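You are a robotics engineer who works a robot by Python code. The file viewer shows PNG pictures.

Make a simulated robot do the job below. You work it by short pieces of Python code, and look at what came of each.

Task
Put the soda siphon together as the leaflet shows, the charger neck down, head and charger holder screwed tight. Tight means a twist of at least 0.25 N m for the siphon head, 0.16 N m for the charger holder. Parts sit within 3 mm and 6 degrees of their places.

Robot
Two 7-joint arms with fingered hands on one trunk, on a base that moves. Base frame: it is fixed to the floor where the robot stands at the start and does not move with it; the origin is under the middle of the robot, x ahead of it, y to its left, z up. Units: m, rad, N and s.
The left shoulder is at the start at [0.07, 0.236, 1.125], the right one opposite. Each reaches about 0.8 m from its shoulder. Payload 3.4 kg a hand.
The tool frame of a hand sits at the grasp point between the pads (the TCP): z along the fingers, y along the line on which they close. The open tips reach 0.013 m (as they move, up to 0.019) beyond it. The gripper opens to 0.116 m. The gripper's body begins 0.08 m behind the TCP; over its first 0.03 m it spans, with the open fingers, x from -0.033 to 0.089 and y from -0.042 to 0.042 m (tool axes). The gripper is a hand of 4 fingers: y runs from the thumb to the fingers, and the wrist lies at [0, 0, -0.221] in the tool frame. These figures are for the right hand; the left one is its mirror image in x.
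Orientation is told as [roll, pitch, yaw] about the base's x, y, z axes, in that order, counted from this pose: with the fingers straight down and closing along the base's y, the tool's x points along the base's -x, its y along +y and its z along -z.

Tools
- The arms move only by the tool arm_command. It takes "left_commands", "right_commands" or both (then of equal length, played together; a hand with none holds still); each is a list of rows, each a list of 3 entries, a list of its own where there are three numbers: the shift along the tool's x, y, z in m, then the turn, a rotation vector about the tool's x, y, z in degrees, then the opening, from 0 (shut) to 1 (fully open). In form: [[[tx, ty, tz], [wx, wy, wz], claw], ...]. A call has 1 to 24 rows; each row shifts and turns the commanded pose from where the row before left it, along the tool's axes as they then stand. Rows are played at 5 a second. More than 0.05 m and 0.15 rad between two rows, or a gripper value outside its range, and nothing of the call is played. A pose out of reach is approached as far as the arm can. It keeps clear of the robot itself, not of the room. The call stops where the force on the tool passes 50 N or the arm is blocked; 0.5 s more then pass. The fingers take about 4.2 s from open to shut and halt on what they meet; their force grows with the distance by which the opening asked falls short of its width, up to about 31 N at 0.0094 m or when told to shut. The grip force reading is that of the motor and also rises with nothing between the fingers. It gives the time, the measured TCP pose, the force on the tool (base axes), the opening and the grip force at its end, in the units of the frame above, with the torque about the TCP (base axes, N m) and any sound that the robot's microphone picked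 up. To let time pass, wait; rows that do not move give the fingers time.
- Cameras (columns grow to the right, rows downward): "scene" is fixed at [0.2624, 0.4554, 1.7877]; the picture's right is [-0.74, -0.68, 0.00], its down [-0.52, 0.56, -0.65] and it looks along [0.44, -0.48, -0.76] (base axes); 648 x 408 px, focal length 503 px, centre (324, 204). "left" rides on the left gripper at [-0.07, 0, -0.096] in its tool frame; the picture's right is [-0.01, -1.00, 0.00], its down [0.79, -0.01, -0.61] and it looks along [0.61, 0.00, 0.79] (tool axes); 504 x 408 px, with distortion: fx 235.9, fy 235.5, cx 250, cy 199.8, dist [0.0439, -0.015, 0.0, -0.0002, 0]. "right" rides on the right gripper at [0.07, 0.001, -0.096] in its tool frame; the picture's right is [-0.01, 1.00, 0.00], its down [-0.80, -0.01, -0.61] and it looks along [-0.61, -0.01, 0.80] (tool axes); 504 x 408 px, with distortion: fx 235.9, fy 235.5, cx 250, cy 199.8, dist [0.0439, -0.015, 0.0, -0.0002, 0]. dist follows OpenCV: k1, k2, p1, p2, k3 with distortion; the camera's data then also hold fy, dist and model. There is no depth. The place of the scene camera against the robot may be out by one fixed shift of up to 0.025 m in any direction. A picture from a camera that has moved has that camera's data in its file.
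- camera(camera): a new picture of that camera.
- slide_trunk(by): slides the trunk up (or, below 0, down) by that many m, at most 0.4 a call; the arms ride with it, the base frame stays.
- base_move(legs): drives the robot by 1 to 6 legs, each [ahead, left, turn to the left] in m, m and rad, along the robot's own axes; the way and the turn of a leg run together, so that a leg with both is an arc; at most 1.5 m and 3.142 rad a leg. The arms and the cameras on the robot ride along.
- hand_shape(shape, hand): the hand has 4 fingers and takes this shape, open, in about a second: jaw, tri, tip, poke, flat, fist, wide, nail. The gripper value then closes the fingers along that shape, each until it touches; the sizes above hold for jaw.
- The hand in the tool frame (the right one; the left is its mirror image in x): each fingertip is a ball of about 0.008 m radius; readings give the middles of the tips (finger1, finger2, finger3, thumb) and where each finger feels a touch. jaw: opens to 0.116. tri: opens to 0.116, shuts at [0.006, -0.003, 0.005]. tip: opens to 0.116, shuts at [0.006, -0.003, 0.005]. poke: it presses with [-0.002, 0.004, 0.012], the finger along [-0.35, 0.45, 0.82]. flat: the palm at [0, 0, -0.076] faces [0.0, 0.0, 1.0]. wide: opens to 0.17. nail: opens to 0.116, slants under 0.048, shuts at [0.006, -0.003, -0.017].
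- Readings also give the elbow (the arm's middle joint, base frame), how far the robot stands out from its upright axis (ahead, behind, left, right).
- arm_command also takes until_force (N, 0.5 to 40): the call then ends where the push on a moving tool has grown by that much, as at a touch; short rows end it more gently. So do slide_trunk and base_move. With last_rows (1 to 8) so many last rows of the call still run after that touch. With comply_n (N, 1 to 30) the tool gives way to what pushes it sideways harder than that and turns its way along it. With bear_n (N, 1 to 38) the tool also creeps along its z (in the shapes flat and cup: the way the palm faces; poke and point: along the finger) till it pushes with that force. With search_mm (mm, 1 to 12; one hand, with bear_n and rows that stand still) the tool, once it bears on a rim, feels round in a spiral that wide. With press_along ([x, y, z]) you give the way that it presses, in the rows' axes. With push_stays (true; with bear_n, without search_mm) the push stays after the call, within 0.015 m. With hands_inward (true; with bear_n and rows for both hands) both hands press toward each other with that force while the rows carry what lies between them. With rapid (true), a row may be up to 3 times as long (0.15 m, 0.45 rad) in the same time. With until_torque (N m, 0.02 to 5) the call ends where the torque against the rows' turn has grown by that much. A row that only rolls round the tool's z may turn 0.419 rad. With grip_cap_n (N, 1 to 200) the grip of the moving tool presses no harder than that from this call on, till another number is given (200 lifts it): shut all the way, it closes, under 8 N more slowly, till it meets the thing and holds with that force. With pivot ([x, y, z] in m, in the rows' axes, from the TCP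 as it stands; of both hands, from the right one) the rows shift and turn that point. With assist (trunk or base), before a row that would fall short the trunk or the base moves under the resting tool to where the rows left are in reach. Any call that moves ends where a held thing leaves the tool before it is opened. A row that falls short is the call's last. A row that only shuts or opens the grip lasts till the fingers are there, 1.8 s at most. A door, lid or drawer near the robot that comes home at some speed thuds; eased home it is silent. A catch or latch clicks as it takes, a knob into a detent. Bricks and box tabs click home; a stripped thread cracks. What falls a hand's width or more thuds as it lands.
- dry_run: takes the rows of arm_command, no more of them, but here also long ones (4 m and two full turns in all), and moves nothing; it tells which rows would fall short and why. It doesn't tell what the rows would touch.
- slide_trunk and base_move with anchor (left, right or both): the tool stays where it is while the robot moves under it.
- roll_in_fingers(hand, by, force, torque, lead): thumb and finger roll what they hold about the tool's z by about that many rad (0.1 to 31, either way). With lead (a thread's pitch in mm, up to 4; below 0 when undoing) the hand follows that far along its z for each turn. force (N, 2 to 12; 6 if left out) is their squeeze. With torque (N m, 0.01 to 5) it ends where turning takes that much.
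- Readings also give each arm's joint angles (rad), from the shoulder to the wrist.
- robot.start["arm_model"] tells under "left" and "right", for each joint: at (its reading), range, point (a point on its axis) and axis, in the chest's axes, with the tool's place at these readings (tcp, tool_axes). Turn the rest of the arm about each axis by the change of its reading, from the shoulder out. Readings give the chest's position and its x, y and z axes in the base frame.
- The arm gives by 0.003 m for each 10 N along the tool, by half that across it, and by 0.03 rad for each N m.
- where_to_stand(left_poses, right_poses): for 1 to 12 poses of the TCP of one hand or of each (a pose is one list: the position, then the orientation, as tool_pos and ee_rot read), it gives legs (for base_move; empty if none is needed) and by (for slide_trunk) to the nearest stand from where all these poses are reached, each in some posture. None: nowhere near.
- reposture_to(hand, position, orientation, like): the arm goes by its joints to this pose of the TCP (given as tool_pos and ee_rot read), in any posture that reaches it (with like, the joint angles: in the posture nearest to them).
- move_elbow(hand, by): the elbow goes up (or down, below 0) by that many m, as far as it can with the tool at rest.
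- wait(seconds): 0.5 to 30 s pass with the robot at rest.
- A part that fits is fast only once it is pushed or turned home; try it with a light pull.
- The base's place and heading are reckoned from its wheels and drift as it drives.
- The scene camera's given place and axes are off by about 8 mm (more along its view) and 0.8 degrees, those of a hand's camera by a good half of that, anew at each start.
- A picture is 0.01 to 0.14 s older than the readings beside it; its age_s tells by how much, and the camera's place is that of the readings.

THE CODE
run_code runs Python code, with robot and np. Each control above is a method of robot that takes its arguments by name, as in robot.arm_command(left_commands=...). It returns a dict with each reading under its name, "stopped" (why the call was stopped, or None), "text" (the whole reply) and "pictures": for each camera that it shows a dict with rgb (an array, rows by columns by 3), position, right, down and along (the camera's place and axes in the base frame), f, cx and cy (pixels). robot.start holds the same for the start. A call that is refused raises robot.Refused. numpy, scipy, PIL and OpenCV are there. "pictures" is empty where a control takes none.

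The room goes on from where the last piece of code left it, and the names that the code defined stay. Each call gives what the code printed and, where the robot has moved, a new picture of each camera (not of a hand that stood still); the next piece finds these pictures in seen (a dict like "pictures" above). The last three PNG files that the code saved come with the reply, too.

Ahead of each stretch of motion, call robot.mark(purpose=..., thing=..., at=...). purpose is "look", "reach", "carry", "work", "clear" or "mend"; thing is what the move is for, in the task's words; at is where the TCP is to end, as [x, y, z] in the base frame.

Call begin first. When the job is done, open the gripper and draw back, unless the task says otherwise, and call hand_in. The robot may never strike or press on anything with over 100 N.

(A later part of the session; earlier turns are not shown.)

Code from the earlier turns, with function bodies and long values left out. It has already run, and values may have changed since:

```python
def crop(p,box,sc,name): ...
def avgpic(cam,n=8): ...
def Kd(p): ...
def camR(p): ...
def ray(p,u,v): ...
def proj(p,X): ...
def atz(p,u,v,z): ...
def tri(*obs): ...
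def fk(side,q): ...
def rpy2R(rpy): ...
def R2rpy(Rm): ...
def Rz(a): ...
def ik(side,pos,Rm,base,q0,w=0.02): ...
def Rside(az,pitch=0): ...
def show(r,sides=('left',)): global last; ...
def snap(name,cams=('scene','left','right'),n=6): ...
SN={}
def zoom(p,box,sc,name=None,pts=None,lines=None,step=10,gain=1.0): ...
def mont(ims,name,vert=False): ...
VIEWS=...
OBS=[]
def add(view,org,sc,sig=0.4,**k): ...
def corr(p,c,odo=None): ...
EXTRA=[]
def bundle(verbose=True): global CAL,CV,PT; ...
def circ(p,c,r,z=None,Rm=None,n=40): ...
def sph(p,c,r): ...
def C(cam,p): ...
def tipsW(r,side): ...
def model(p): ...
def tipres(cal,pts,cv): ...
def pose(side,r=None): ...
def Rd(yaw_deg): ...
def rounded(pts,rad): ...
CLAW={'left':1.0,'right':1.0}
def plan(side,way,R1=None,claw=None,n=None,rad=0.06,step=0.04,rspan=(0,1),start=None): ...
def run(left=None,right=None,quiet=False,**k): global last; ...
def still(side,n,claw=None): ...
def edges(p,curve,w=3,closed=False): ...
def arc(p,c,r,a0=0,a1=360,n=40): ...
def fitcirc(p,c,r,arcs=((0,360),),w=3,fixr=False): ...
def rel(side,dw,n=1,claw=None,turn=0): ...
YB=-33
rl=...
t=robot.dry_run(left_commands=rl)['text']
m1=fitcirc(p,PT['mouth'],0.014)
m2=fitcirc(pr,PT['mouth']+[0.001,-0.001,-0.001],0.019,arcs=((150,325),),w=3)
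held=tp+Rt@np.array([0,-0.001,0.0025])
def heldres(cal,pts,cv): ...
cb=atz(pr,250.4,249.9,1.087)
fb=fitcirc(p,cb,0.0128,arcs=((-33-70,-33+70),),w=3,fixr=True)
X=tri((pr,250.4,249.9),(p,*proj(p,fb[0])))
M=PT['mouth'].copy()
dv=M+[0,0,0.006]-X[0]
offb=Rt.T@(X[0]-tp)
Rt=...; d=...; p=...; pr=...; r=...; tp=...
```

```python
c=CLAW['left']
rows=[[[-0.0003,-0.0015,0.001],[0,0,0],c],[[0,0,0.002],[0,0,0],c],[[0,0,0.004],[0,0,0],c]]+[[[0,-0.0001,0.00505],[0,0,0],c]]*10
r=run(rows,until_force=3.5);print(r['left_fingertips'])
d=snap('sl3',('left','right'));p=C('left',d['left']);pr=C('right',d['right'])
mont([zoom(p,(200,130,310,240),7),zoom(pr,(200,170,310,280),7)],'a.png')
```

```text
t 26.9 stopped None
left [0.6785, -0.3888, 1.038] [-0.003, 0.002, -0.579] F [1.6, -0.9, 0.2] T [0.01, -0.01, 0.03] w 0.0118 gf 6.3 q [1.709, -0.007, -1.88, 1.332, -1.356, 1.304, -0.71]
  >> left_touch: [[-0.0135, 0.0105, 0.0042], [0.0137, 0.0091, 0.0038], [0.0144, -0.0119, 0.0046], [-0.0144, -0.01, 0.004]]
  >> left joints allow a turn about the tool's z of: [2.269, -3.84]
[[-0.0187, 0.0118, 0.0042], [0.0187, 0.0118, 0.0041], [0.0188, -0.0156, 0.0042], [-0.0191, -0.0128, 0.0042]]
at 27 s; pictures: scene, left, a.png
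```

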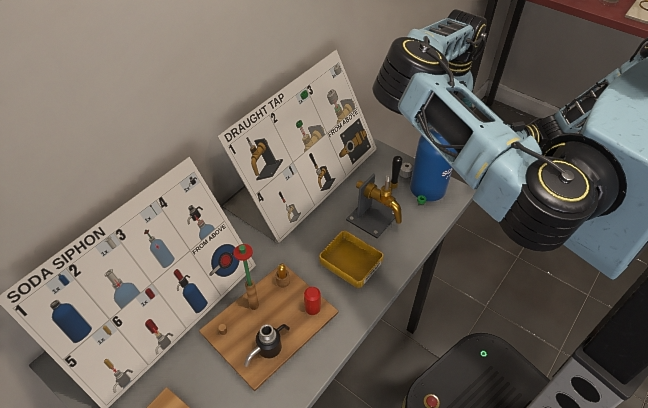

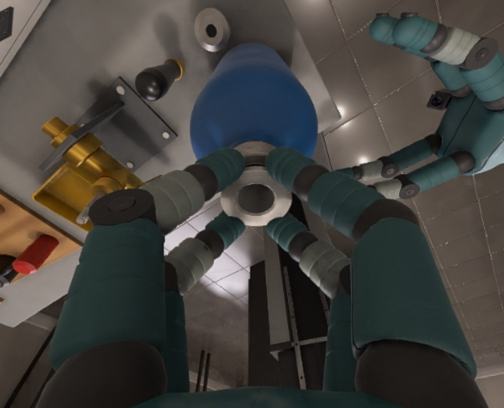

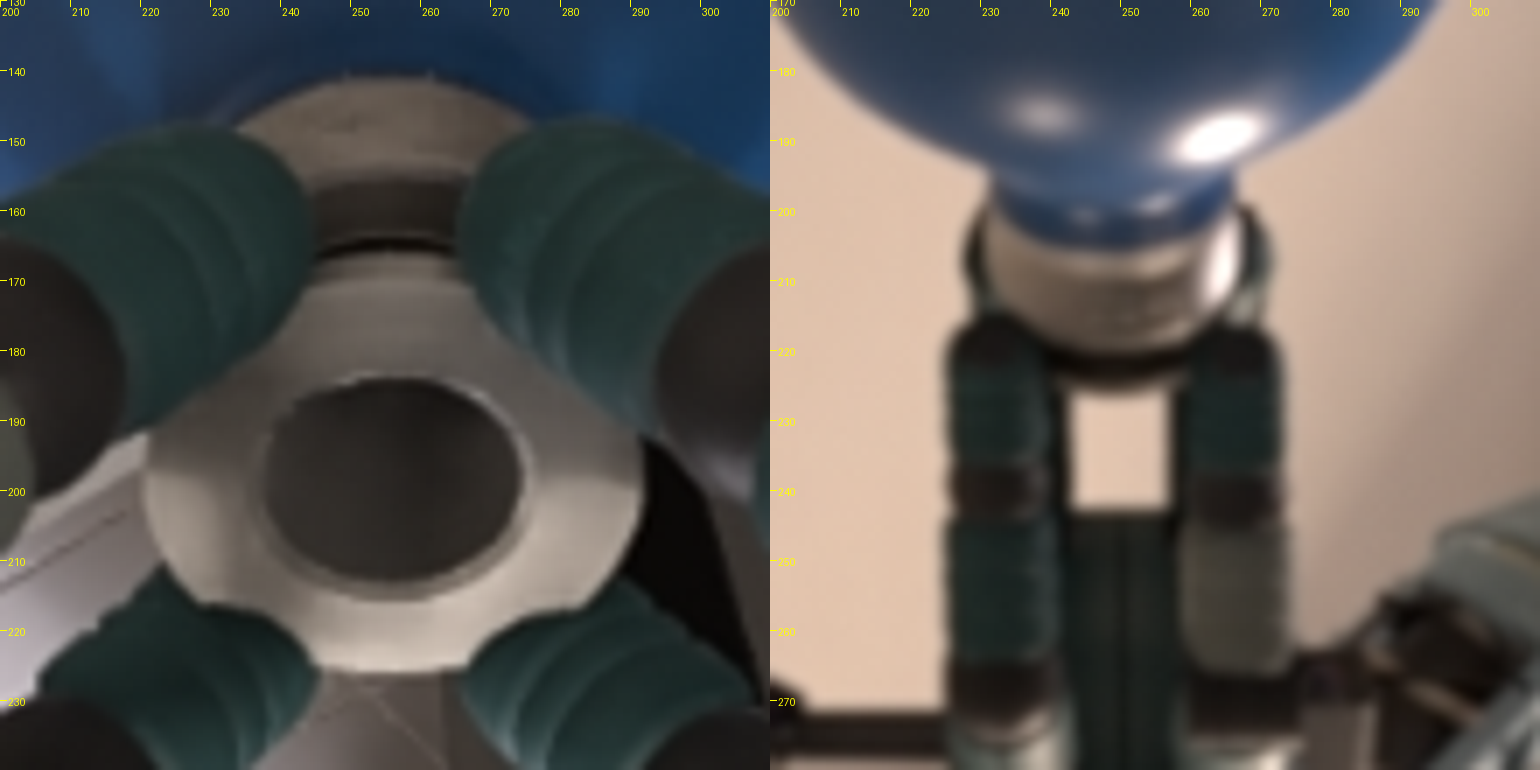

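```python
r=run([[[0,0,0.0015],[0,0,0],c]]*2,until_force=3.5)
robot.mark(purpose='clear',thing='white sleeve',at=[0.678,-0.39,1.09])
r=run(still('left',1,0.38));print(r['left_fingertips'])
d=snap('sl4',('left','right'));p=C('left',d['left']);pr=C('right',d['right'])
f2=fitcirc(p,M+[0,0,0.003],0.0095,w=5);print(f2)
mont([zoom(p,(200,130,310,240),7,lines=[circ(p,f2[0],f2[1])]),zoom(pr,(200,170,310,280),7,lines=[circ(pr,M,0.019)])],'a.png')
```

```text
t 27.9 stopped None
left [0.6777, -0.3895, 1.0354] [-0.003, 0.002, -0.579] F [1.4, -0.4, 0.7] T [-0.03, -0.03, -0.03] w 0.0123 gf 7.5 q [1.703, -0.009, -1.883, 1.328, -1.36, 1.299, -0.71]
  >> left_touch: [[-0.0139, 0.0095, 0.005], [0.0138, 0.009, 0.0038], [0.014, -0.0118, 0.0037], [-0.0146, -0.0103, 0.0039]]
  >> left joints allow a turn about the tool's z of: [2.269, -3.84]
t 29.2 stopped None
left [0.6775, -0.3893, 1.0351] [-0.003, 0.002, -0.579] F [0.1, 0.7, 0.0] T [-0.01, 0.01, -0.02] w 0.0453 gf 0.1 q [1.702, -0.009, -1.883, 1.328, -1.36, 1.299, -0.71]
  >> left_mean force: [0.4, -0.15, 0.15]
  >> right_mean force: [-0.11, 0.22, 0.06]
  >> left joints allow a turn about the tool's z of: [2.269, -3.84]
[[-0.0186, 0.0302, 0.0051], [0.0186, 0.0315, 0.004], [0.0197, -0.031, 0.0035], [-0.0192, -0.0299, 0.0035]]
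(array([ 0.677 , -0.3909,  1.0265]), np.float64(0.01038), 0.00011)
at 29 s; pictures: scene, left, a.png
```

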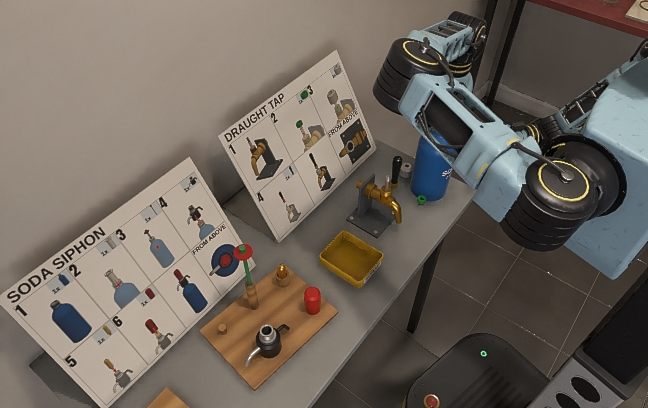

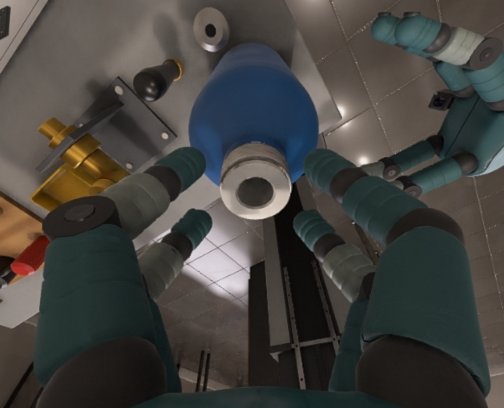

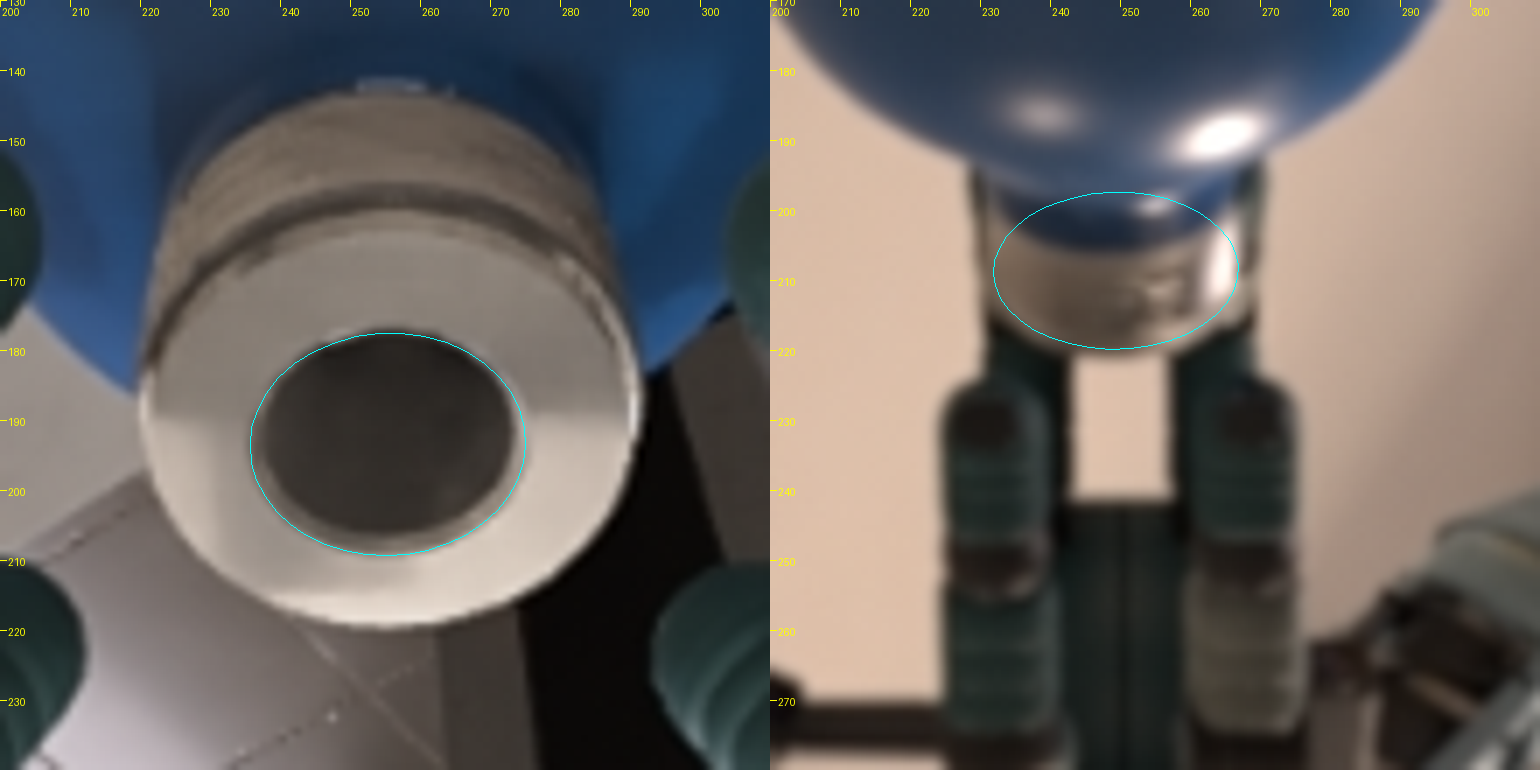

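```python
SLV=np.array([0.6773,-0.3908,1.0265])
rl=plan('left',[(0.6775,-0.3893,1.10),(0.754,0.1602,1.11),(0.754,0.1602,1.055)],Rd(-15),claw=0.38,rad=[0.05,0.045],step=0.047)
t=robot.dry_run(left_commands=rl)['text'];print(len(rl),t)
robot.mark(purpose='reach',thing='riser tube',at=[0.754,0.160,1.017])
r=run(rl)
d=snap('ri1');p=C('left',d['left']);pr=C('right',d['right'])
f1=fitcirc(p,PT['rdisc'],0.0185,w=4);print(f1)
mont([zoom(p,(190,50,320,210),6,lines=[circ(p,PT['rdisc'],0.0185),circ(p,PT['rtop'],0.0055),circ(p,PT['rtop'],0.011,0.808),circ(p,PT['rtop'],0.011,0.898)]),zoom(pr,(300,10,380,130),8,lines=[circ(pr,PT['rdisc'],0.0185),proj(pr,[PT['rdisc'],PT['rdisc']-[0,0,0.2]])])],'a.png')
```

```text
16 every row is in reach
left fingertips at the last pose, as now bent (base frame): [[0.781, 0.184, 1.049], [0.744, 0.195, 1.05], [0.728, 0.135, 1.05], [0.765, 0.126, 1.05]]
t 33.3 stopped None
left [0.7536, 0.1609, 1.0541] [-0.001, -0.005, -0.259] F [0.1, -0.7, 0.3] T [0.0, 0.0, -0.01] w 0.0449 gf 0.0 q [1.883, 1.403, -2.012, 1.567, -1.517, 1.431, -1.532]
  >> left joints allow a turn about the tool's z of: [1.396, -4.538]
(array([0.7554, 0.1593, 1.0134]), np.float64(0.01822), 0.00025)
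at 33 s; pictures: scene, right, left, a.png
```

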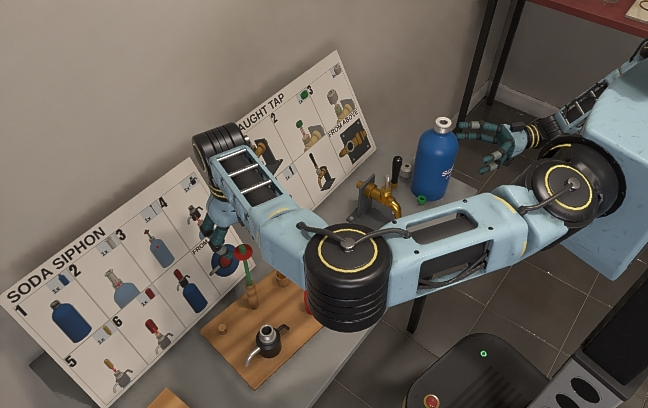

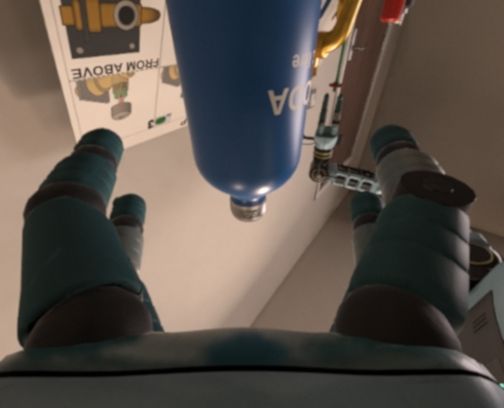

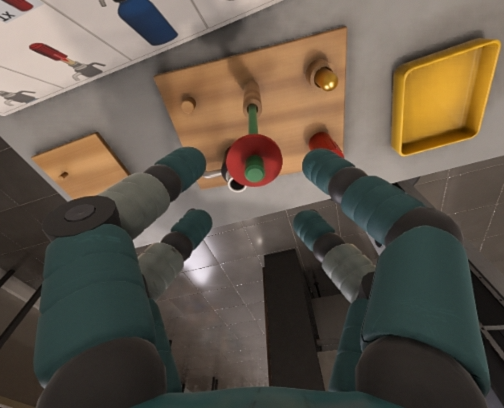

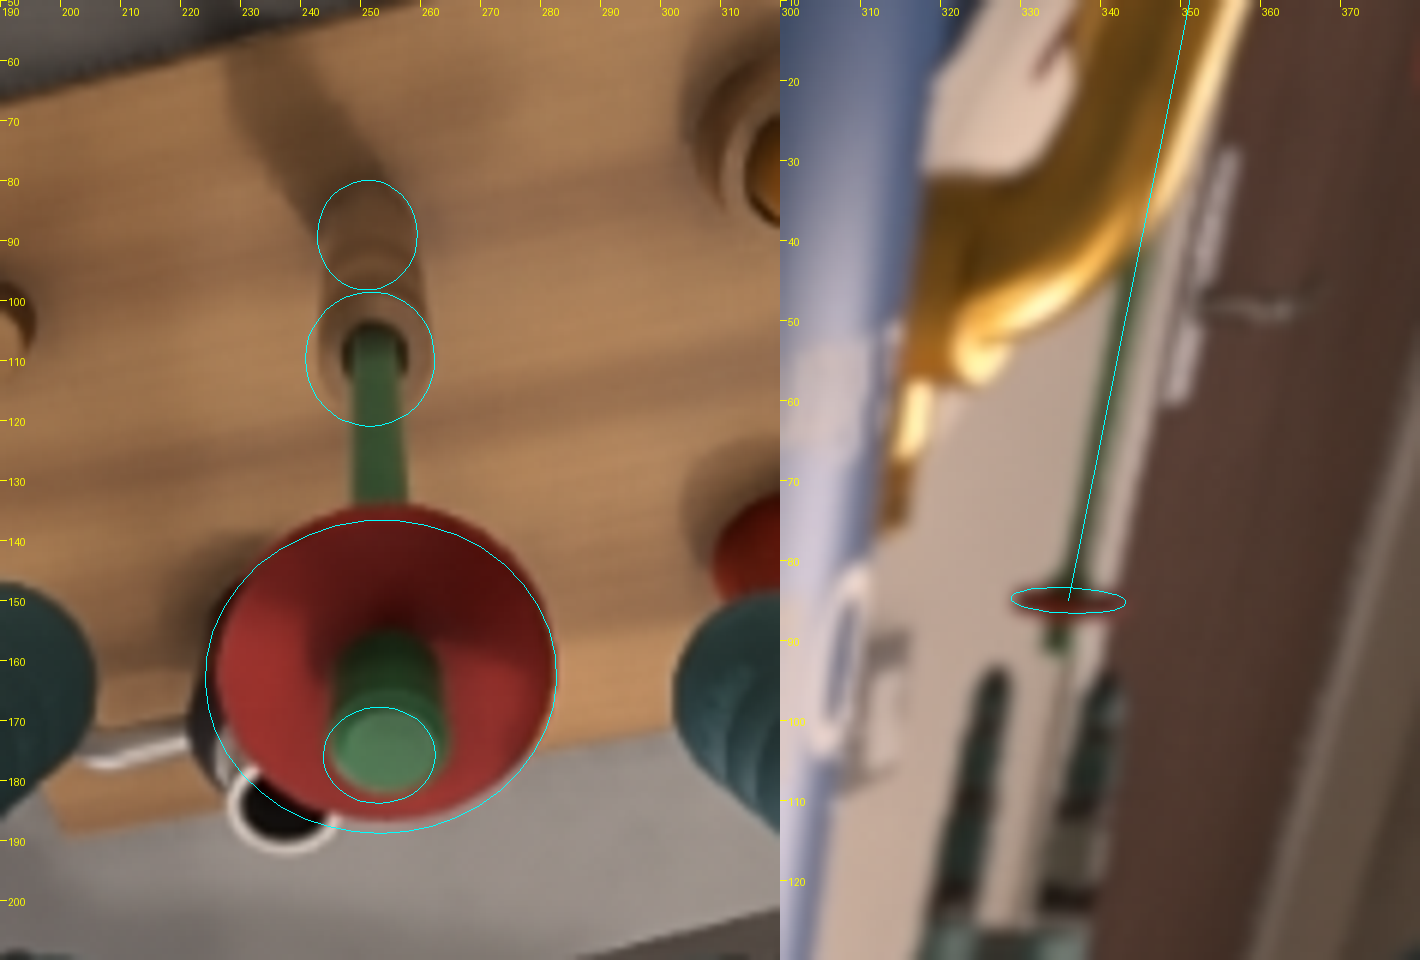

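```python
VIEWS['L4']=('left',d['left'])
OBS.append(('L4','rdisc',*proj(p,f1[0]),0.4));add('L4',(190,50),6,0.5,rtop=(389,750),head=(286,803))
add('L4',(0,0),1,0.8,bFR=(346.5,28.5),bFL=(154,77.5))
bundle(False);print(PT['rdisc'],PT['rtop'],PT['head'],PT['holder'],PT['mouth'])
g=PT['rdisc']+[0,0,0.0038]
r=run(plan('left',[g],Rd(-15),step=0.015));print(r['left_fingertips'])
d=snap('ri2',('left',));p=C('left',d['left'])
f1=fitcirc(p,PT['rdisc'],0.0185,w=4);print(f1)
zoom(p,(170,110,340,260),6,'a.png',lines=[circ(p,f1[0],f1[1])]+[sph(p,t,0.008) for t in tipsW(r,'left')])
```

```text
cost 37.815095127748606 n 186 odo [-0.0004 -0.0005  0.0021]
scene [-0.0111 -0.0054  0.0036  0.0032  0.0004  0.0024] [0.003  0.0035 0.0018 0.0032 0.0027 0.002 ]
left [-0.0027 -0.0056  0.0017 -0.0006  0.0033 -0.0031] [0.0004 0.0004 0.0007 0.0015 0.0011 0.0013]
right [ 0.0008  0.0023  0.0005 -0.0097  0.002   0.0042] [0.0005 0.0005 0.0007 0.0018 0.0016 0.0015]
  res ('R0', 'bNL') [ 1.33 -0.5 ]
  res ('R0', 'head') [-0.98  0.34]
[0.7547 0.1597 1.0127] [0.754  0.1599 1.0264] [0.6611 0.2031 0.8827] [0.6569 0.0776 0.8742] [ 0.6782 -0.3905  1.0234]
t 34.7 stopped None
left [0.7571, 0.1587, 1.0172] [0.002, 0.004, -0.257] F [0.5, 0.2, -0.2] T [-0.03, -0.01, 0.0] w 0.0449 gf 0.1 q [1.85, 1.36, -2.107, 1.538, -1.504, 1.312, -1.527]
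  >> left joints allow a turn about the tool's z of: [1.396, -4.538]
[[-0.0186, 0.0302, 0.0051], [0.0186, 0.0315, 0.004], [0.019, -0.0294, 0.0049], [-0.0192, -0.0299, 0.0035]]
(array([0.7559, 0.1596, 1.0127]), np.float64(0.01882), 0.00022)
at 35 s; pictures: scene, left, a.png
```

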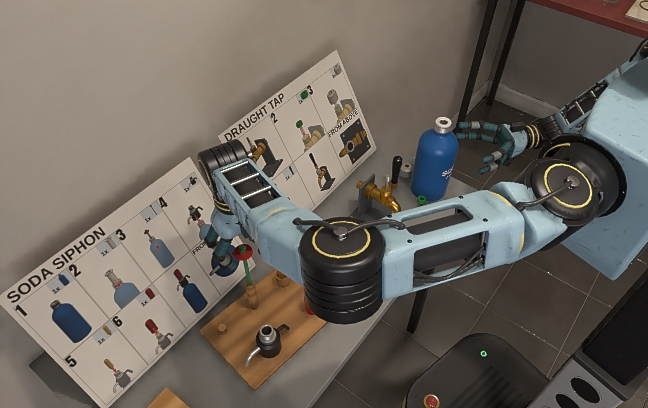

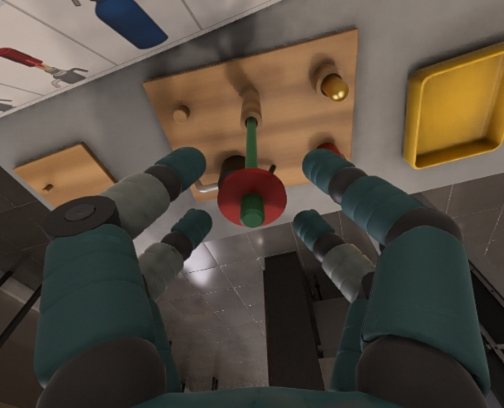

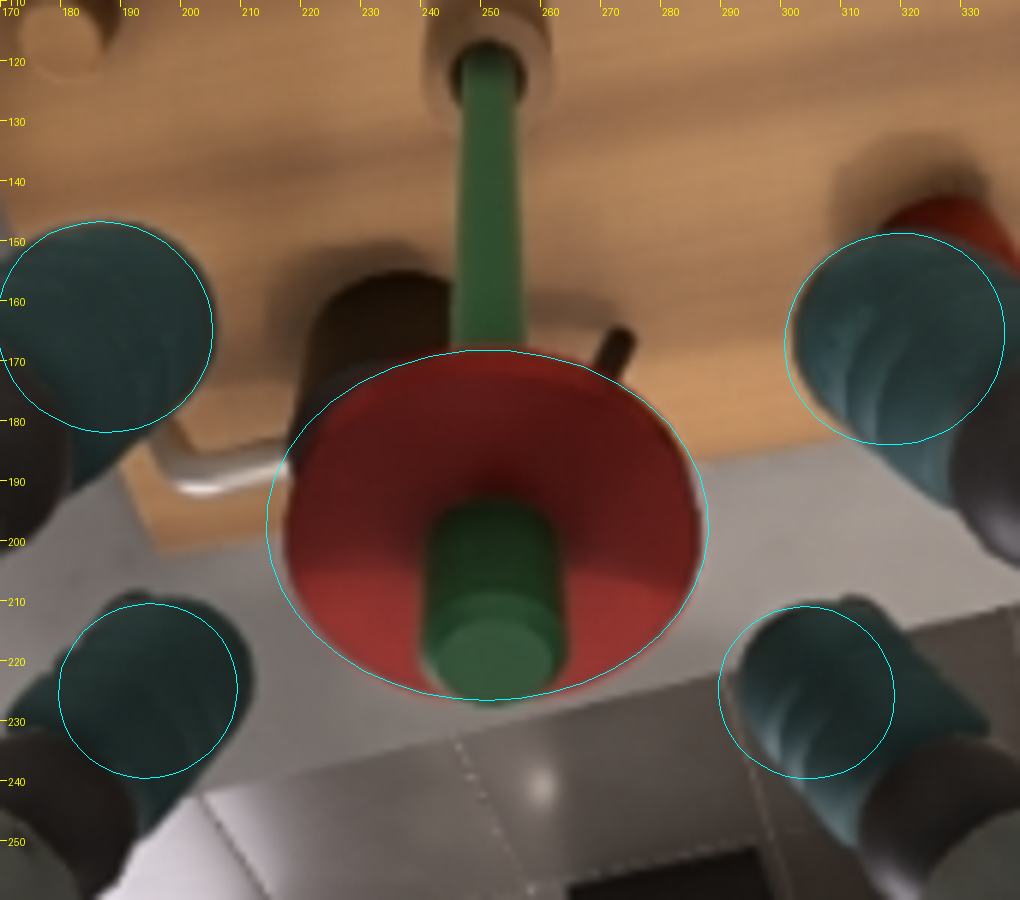

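```python
r=run(rel('left',(-0.001,0.001,0),1,0.28)+still('left',2,0.0),grip_cap_n=10);print(r['left_fingertips'])
d=snap('ri3',('left',));p=C('left',d['left'])
zoom(p,(170,80,340,260),6,'a.png')
ok=len(r.get('left_touch',[]))==4 and all(t is not None for t in r['left_touch']) and r['left_grip_width']>0.008
print(ok)
```

```text
t 36.6 stopped None
left [0.7555, 0.1595, 1.0171] [0.002, 0.004, -0.257] F [0.1, -0.2, -0.1] T [0.01, -0.03, -0.01] w 0.0149 gf 9.8 q [1.852, 1.365, -2.105, 1.539, -1.506, 1.314, -1.531]
  >> left_mean force: [-0.04, -0.15, -0.06]
  >> left_touch: [[-0.0144, 0.0106, 0.003], [0.0142, 0.0112, 0.0033], [0.0138, -0.0101, 0.004], [-0.0142, -0.0088, 0.0047]]
  >> right_mean force: [0.14, -0.16, -0.66]
  >> left joints allow a turn about the tool's z of: [1.396, -4.538]
[[-0.0191, 0.0127, 0.0043], [0.0188, 0.0129, 0.0041], [0.0193, -0.0133, 0.0045], [-0.0197, -0.0128, 0.0048]]
True
at 37 s; pictures: scene, left, a.png
```

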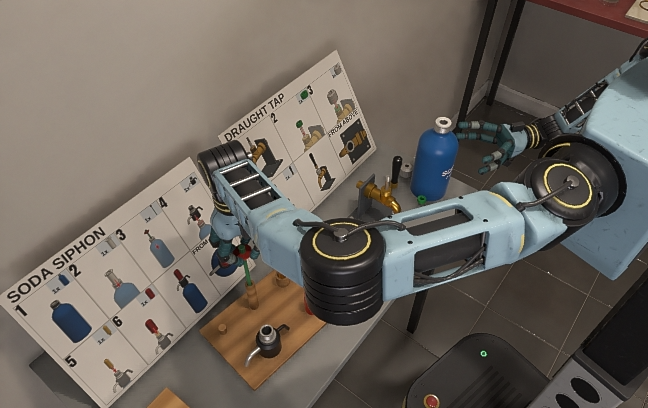

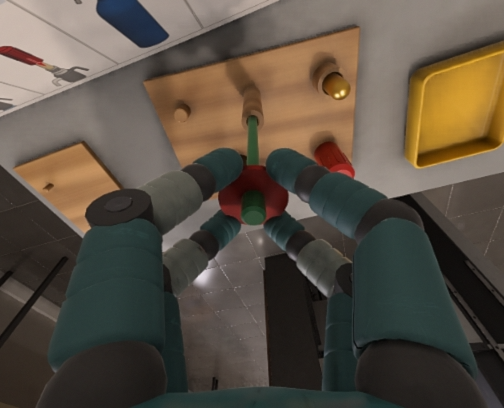

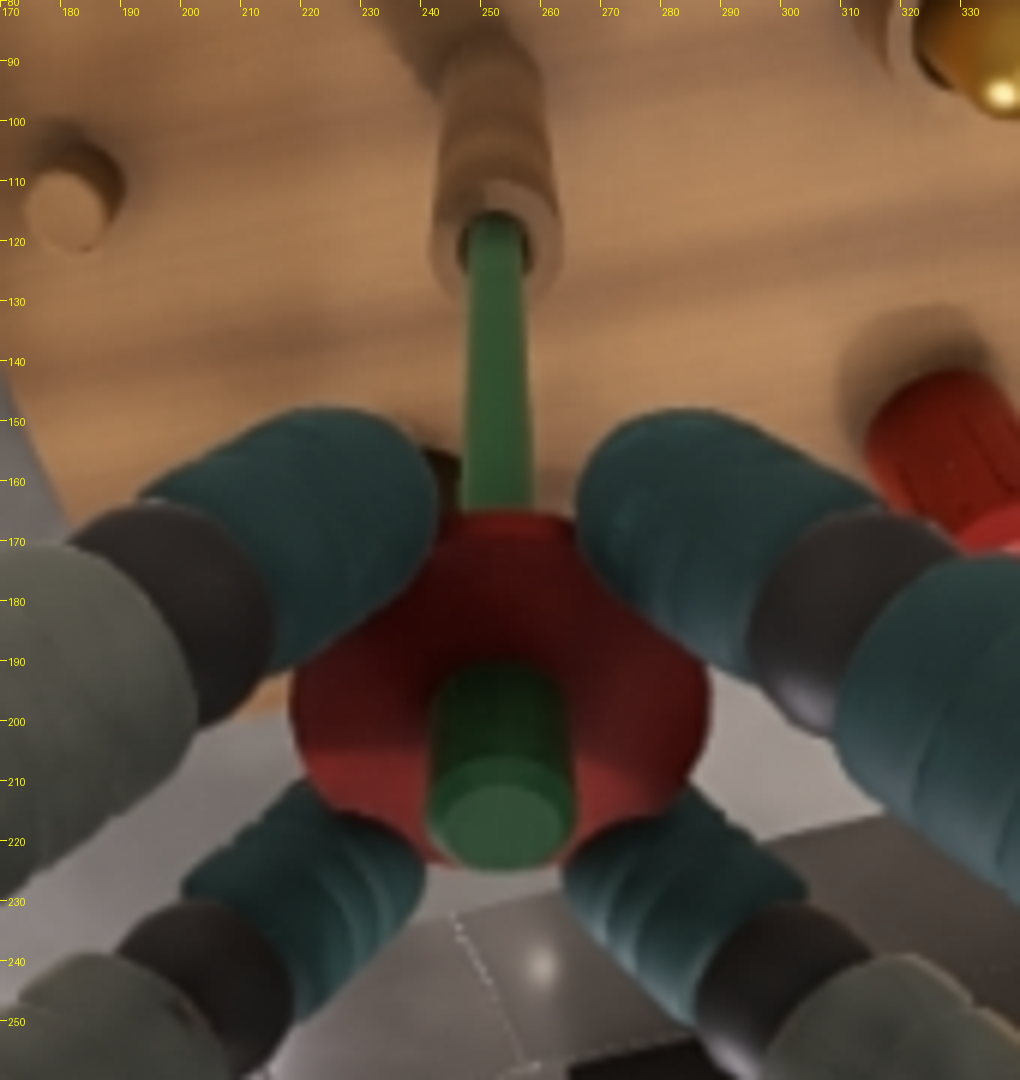

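```python
tp,Rt=pose('left')
up=plan('left',[tp+[0,0,0.012]],n=1)+plan('left',[tp+[0,0,0.02]],n=1)
rl=up+plan('left',[tp+[0,0,0.17],(0.78,-0.15,1.26),(0.6773,-0.3908,1.265)],Rd(YB),rad=[0.065,0.2],step=0.042,rspan=(0.2,1),start=(tp+[0,0,0.032],Rt))
t=robot.dry_run(left_commands=rl)['text'];print(len(rl),t)
if t.startswith('every'):
    robot.mark(purpose='carry',thing='riser tube',at=[0.677,-0.391,1.038])
    r=run(rl);print(r['left_fingertips'])
    d=snap('ri4');p=C('left',d['left']);pr=C('right',d['right'])
    mont([zoom(p,(220,60,290,150),10,lines=[circ(p,SLV,0.0097)]),zoom(pr,(215,190,285,280),10,lines=[circ(pr,SLV,0.018)])],'a.png')
```

```text
21 every row is in reach
left fingertips at the last pose, as now bent (base frame): [[0.696, -0.389, 1.262], [0.665, -0.367, 1.262], [0.649, -0.391, 1.262], [0.682, -0.411, 1.262]]
t 42.2 stopped None
left [0.6732, -0.388, 1.2657] [-0.006, -0.001, -0.58] F [0.2, -0.1, -0.6] T [0.03, 0.04, 0.0] w 0.0158 gf 10.8 q [2.098, -0.026, -1.677, 1.15, -1.04, 1.676, -0.826]
  >> left_touch: [[-0.0147, 0.0096, 0.0042], [0.0147, 0.0111, 0.0032], [0.014, -0.0103, 0.0042], [-0.0137, -0.0103, 0.0034]]
  >> left joints allow a turn about the tool's z of: [2.269, -4.189]
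[[-0.0191, 0.0127, 0.0043], [0.0198, 0.0138, 0.0031], [0.0193, -0.0133, 0.0045], [-0.0189, -0.0121, 0.0032]]
at 42 s; pictures: scene, right, left, a.png
```

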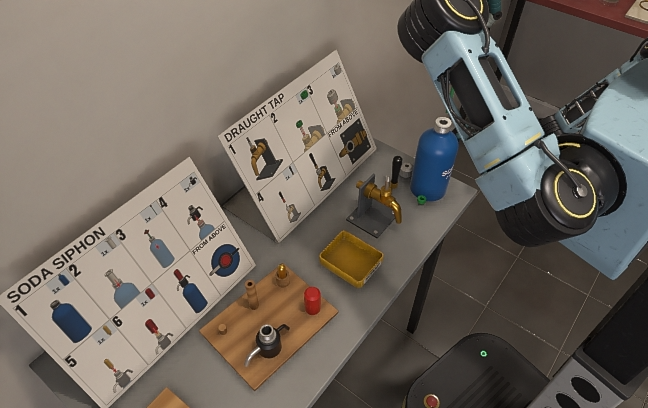

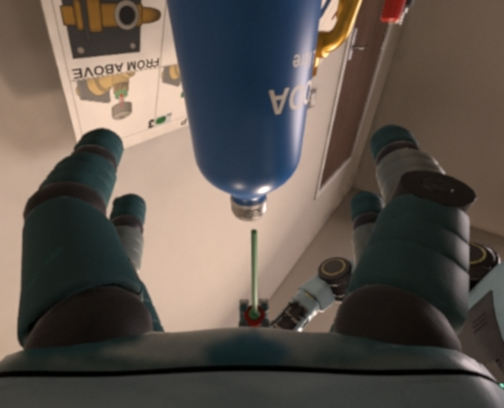

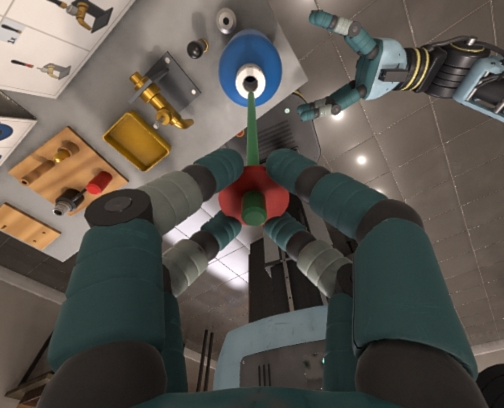

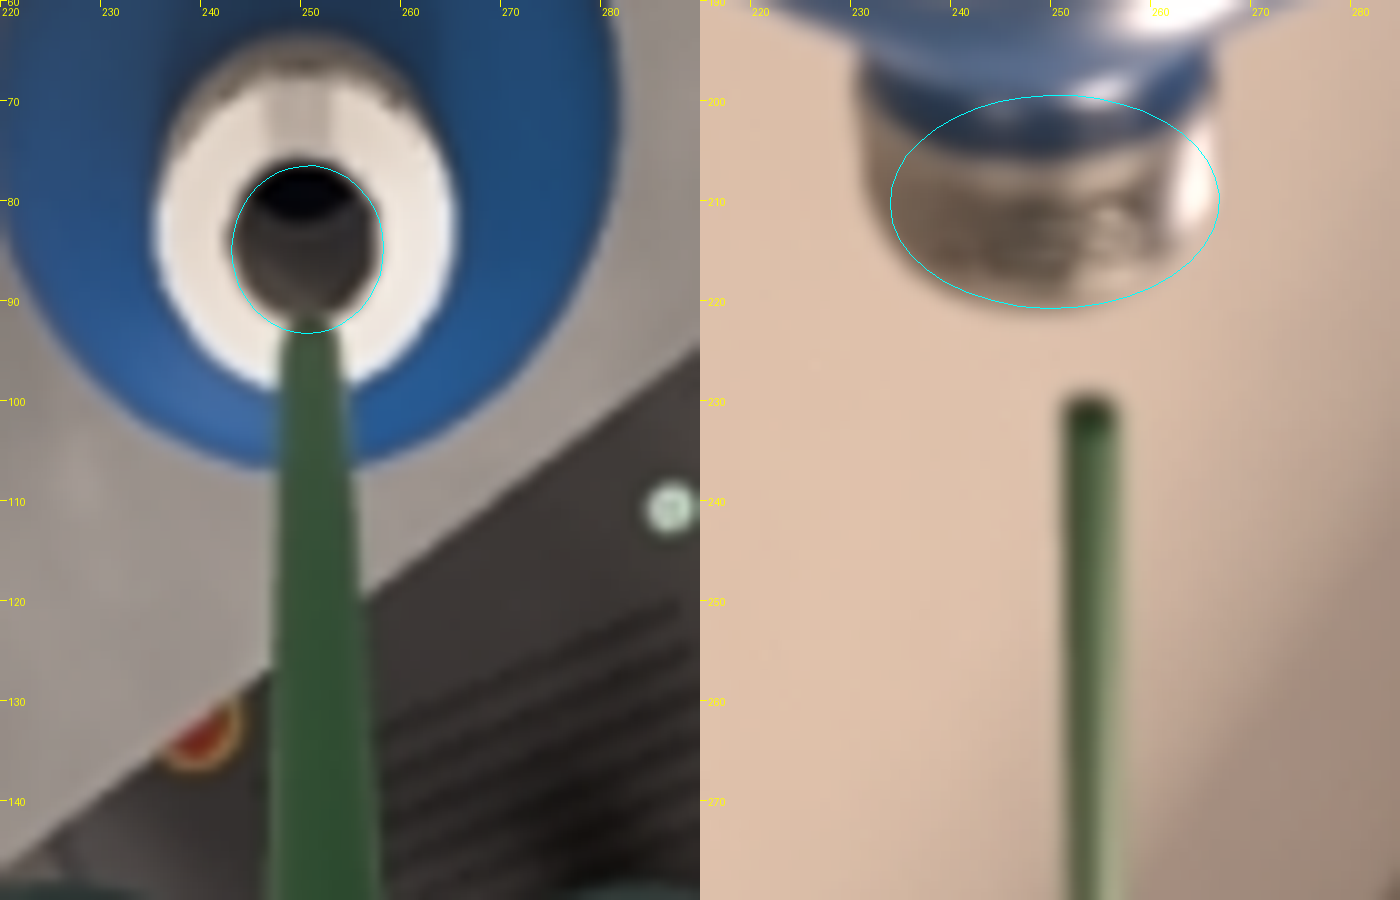

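```python
tp,Rt=pose('left')
X=tri((p,251,94),(pr,253.9,231.3));Hc=tri((p,250,84),(pr,248.7,210.2));print(X,Hc,Rt.T@(X[0]-tp))
dv=Hc[0]-X[0];print(dv)
if np.abs(dv[:2]).max()<0.008 and -0.04<dv[2]<-0.02:
    g=tp+[dv[0],dv[1],0]
    rl=plan('left',[g+[0,0,-0.012],g+[0,0,-0.06]],rad=0.006,step=0.006)
    r=run(rl,until_force=3.5)
    d=snap('ri5',('left','right'));p=C('left',d['left']);pr=C('right',d['right'])
    mont([zoom(p,(220,60,290,150),10,lines=[circ(p,SLV,0.0097)]),zoom(pr,(215,190,285,280),10,lines=[circ(pr,SLV,0.018)])],'a.png')
```

```text
(array([ 0.6745, -0.3892,  1.0597]), [0.0006, 0.0006]) (array([ 0.6794, -0.3909,  1.0283]), [0.0002, 0.0002]) [-0.0015  0.0009  0.206 ]
[ 0.0049 -0.0017 -0.0314]
t 45.6 stopped None
left [0.6774, -0.3902, 1.2056] [-0.006, -0.001, -0.58] F [-0.9, 0.2, -0.6] T [-0.02, 0.01, 0.02] w 0.0155 gf 10.3 q [2.026, -0.01, -1.756, 1.239, -1.077, 1.548, -0.799]
  >> left_touch: [[-0.0142, 0.0101, 0.0045], [0.0145, 0.0115, 0.0029], [0.014, -0.011, 0.004], [-0.0139, -0.0106, 0.0035]]
  >> left joints allow a turn about the tool's z of: [2.269, -4.014]
at 46 s; pictures: scene, left, a.png
```

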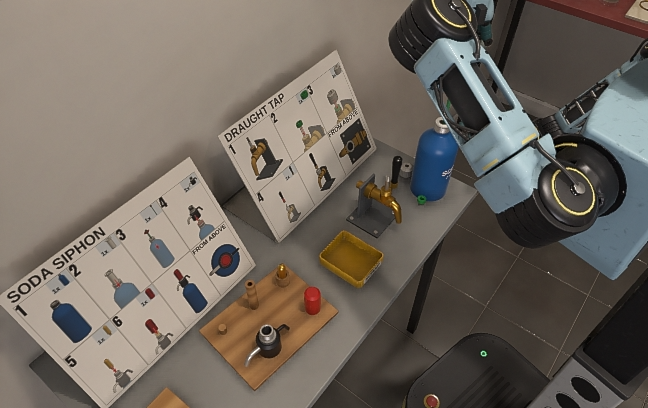

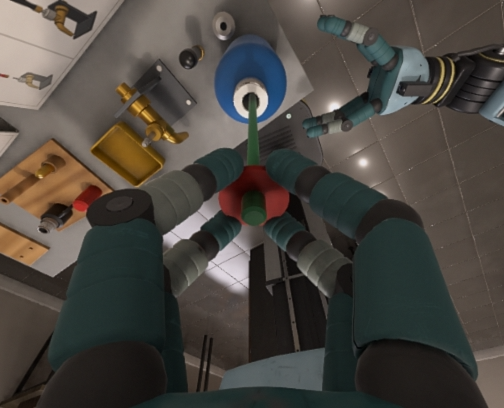

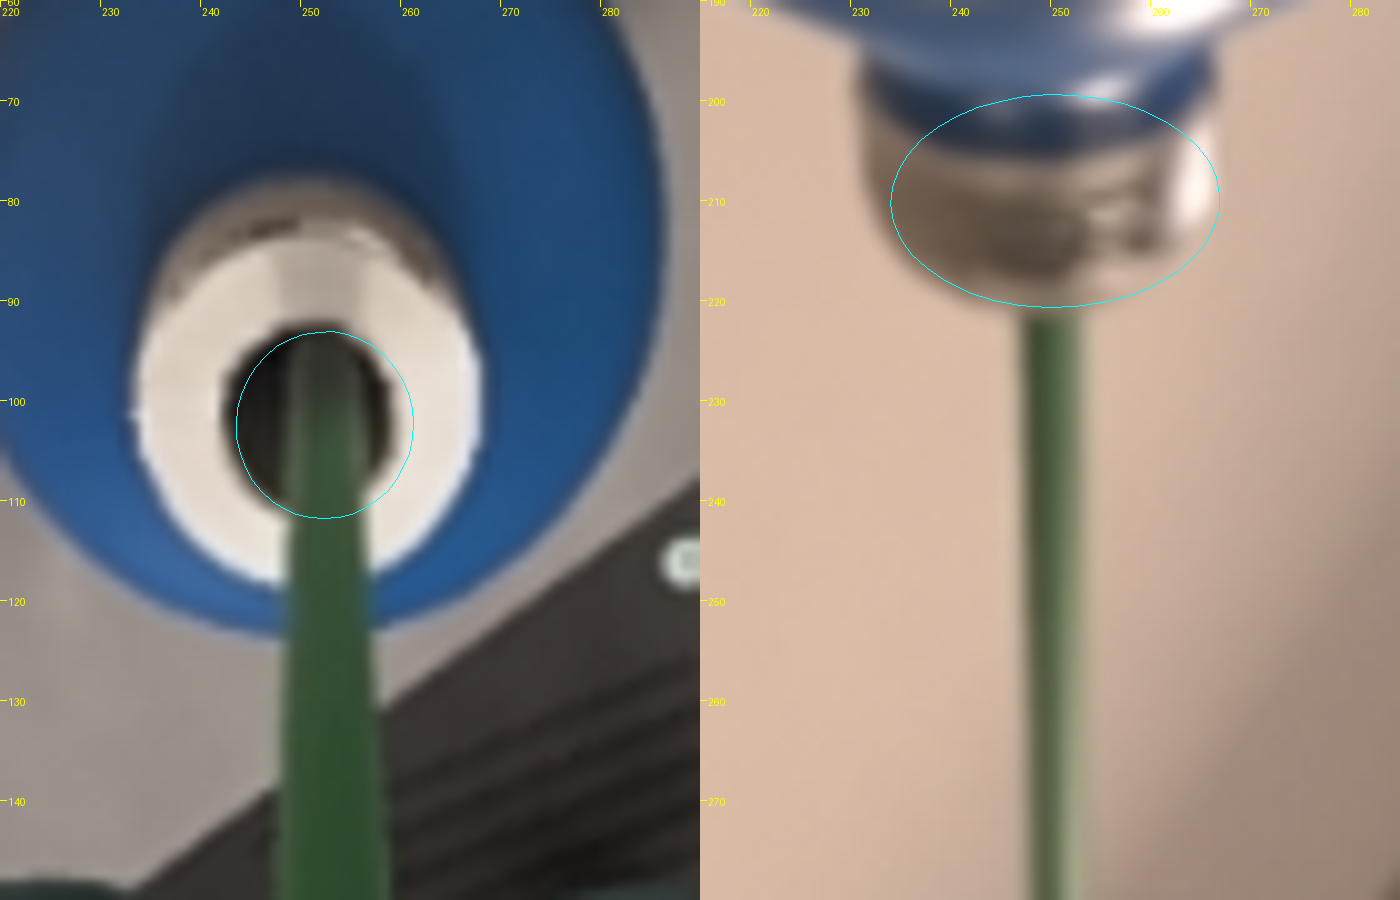

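```python
r=run(plan('left',[(0.6778,-0.3905,1.047)],step=0.022))
d=snap('ri6',('left','right'));p=C('left',d['left']);pr=C('right',d['right'])
mont([zoom(p,(200,120,310,230),7,lines=[circ(p,SLV,0.018)]),zoom(pr,(200,170,310,280),7)],'a.png')
```

```text
t 48.2 stopped None
left [0.679, -0.3919, 1.0468] [-0.005, 0.0, -0.58] F [0.2, 0.5, 0.6] T [-0.02, -0.02, 0.01] w 0.0158 gf 10.2 q [1.777, -0.026, -1.932, 1.326, -1.269, 1.269, -0.733]
  >> left_touch: [[-0.0132, 0.0101, 0.0041], [0.0132, 0.0103, 0.0031], [0.0142, -0.0105, 0.0037], [-0.0138, -0.0098, 0.0036]]
  >> left joints allow a turn about the tool's z of: [2.269, -4.014]
at 48 s; pictures: scene, left, a.png
```

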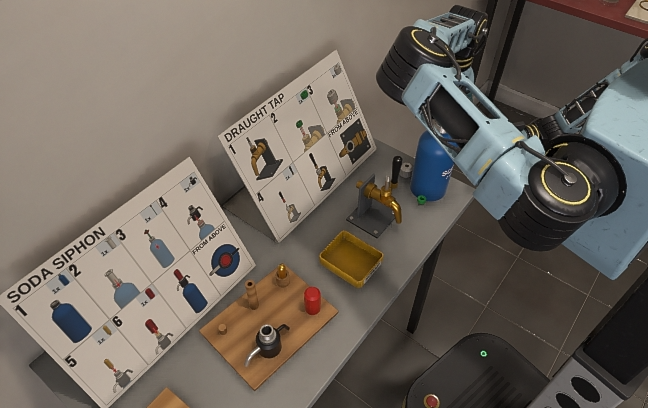

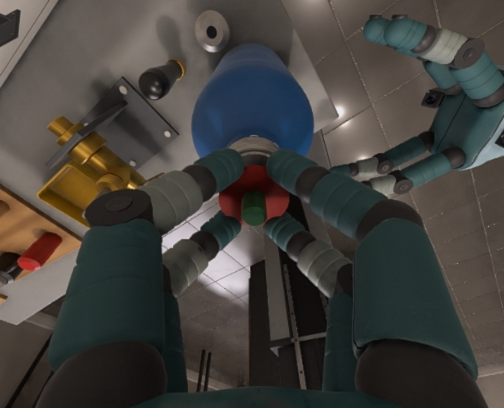

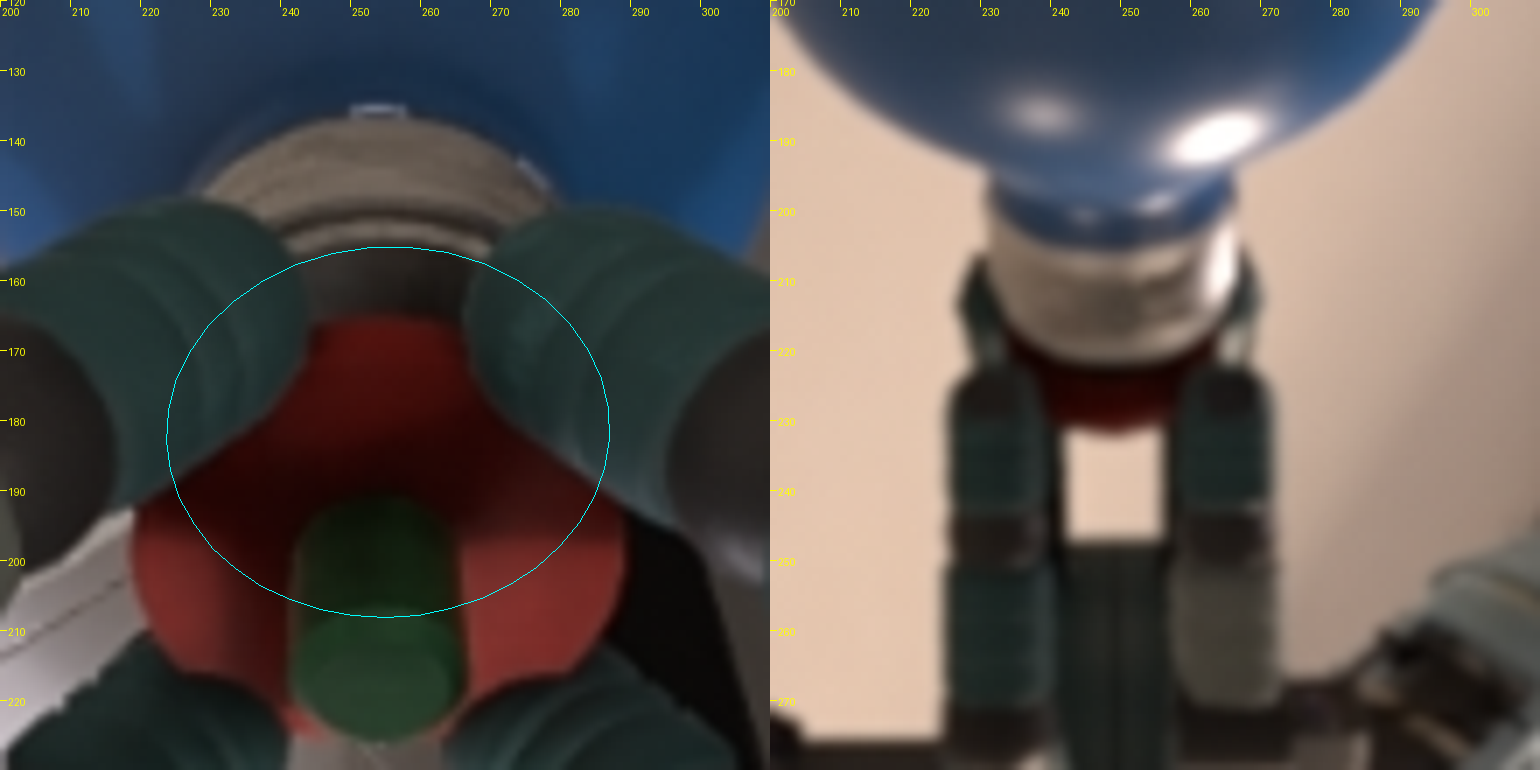

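```python
c=CLAW['left']
r=run([[[0,0,0.002],[0,0,0],c]]*5,until_force=3.0)
robot.mark(purpose='clear',thing='riser tube',at=[0.678,-0.39,1.10])
r=run(still('left',1,0.42));print(r['left_fingertips'])
d=snap('ri7',('left','right'));p=C('left',d['left']);pr=C('right',d['right'])
mont([zoom(p,(200,130,310,240),7,lines=[circ(p,SLV,0.018)]),zoom(pr,(200,170,310,280),7)],'a.png')
p=C('left',SN['atSleeve']['left']);p1=C('left',SN['overSleeve']['left']);p3=C('left',SN['sl1']['left']);Sc=C('scene',SN['sl1']['scene'])
def hm(p):
    H=PT['head']
    return [circ(p,H,0.0135),circ(p,H,0.0135,0.864),circ(p,H,0.017,0.864),circ(p,H,0.017,0.856),circ(p,H,0.025,0.851),circ(p,H,0.025,0.808)]
mont([zoom(p,(235,190,375,340),6,lines=hm(p),gain=1.6),zoom(p3,(5,200,75,260),10,lines=hm(p3),gain=1.6)],'b.png')
zoom(Sc,(235,315,300,375),14,'c.png',lines=hm(Sc),gain=1.6)
```

```text
t 49.8 stopped None
left [0.6791, -0.3917, 1.0373] [-0.005, -0.001, -0.58] F [-0.4, -0.6, -0.6] T [-0.02, 0.04, 0.02] w 0.0157 gf 9.9 q [1.773, -0.035, -1.963, 1.326, -1.26, 1.237, -0.733]
  >> left_touch: [[-0.0135, 0.0095, 0.0038], [0.0136, 0.0102, 0.0031], [0.0142, -0.0112, 0.0042], [-0.0136, -0.0104, 0.0032]]
  >> left joints allow a turn about the tool's z of: [2.269, -4.014]
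t 51.0 stopped None
left [0.6791, -0.3916, 1.0375] [-0.006, -0.001, -0.579] F [0.2, 0.1, -0.1] T [0.02, 0.03, 0.0] w 0.0499 gf 0.0 q [1.773, -0.035, -1.963, 1.326, -1.26, 1.237, -0.733]
  >> left_mean force: [-0.19, 0.14, 0.01]
  >> right_mean force: [-0.32, -0.04, -0.04]
  >> left joints allow a turn about the tool's z of: [2.269, -4.014]
[[-0.0183, 0.0334, 0.005], [0.0186, 0.0328, 0.0038], [0.0187, -0.0326, 0.0043], [-0.0188, -0.0326, 0.0044]]
at 51 s; pictures: scene, left, a.png, b.png, c.png
```

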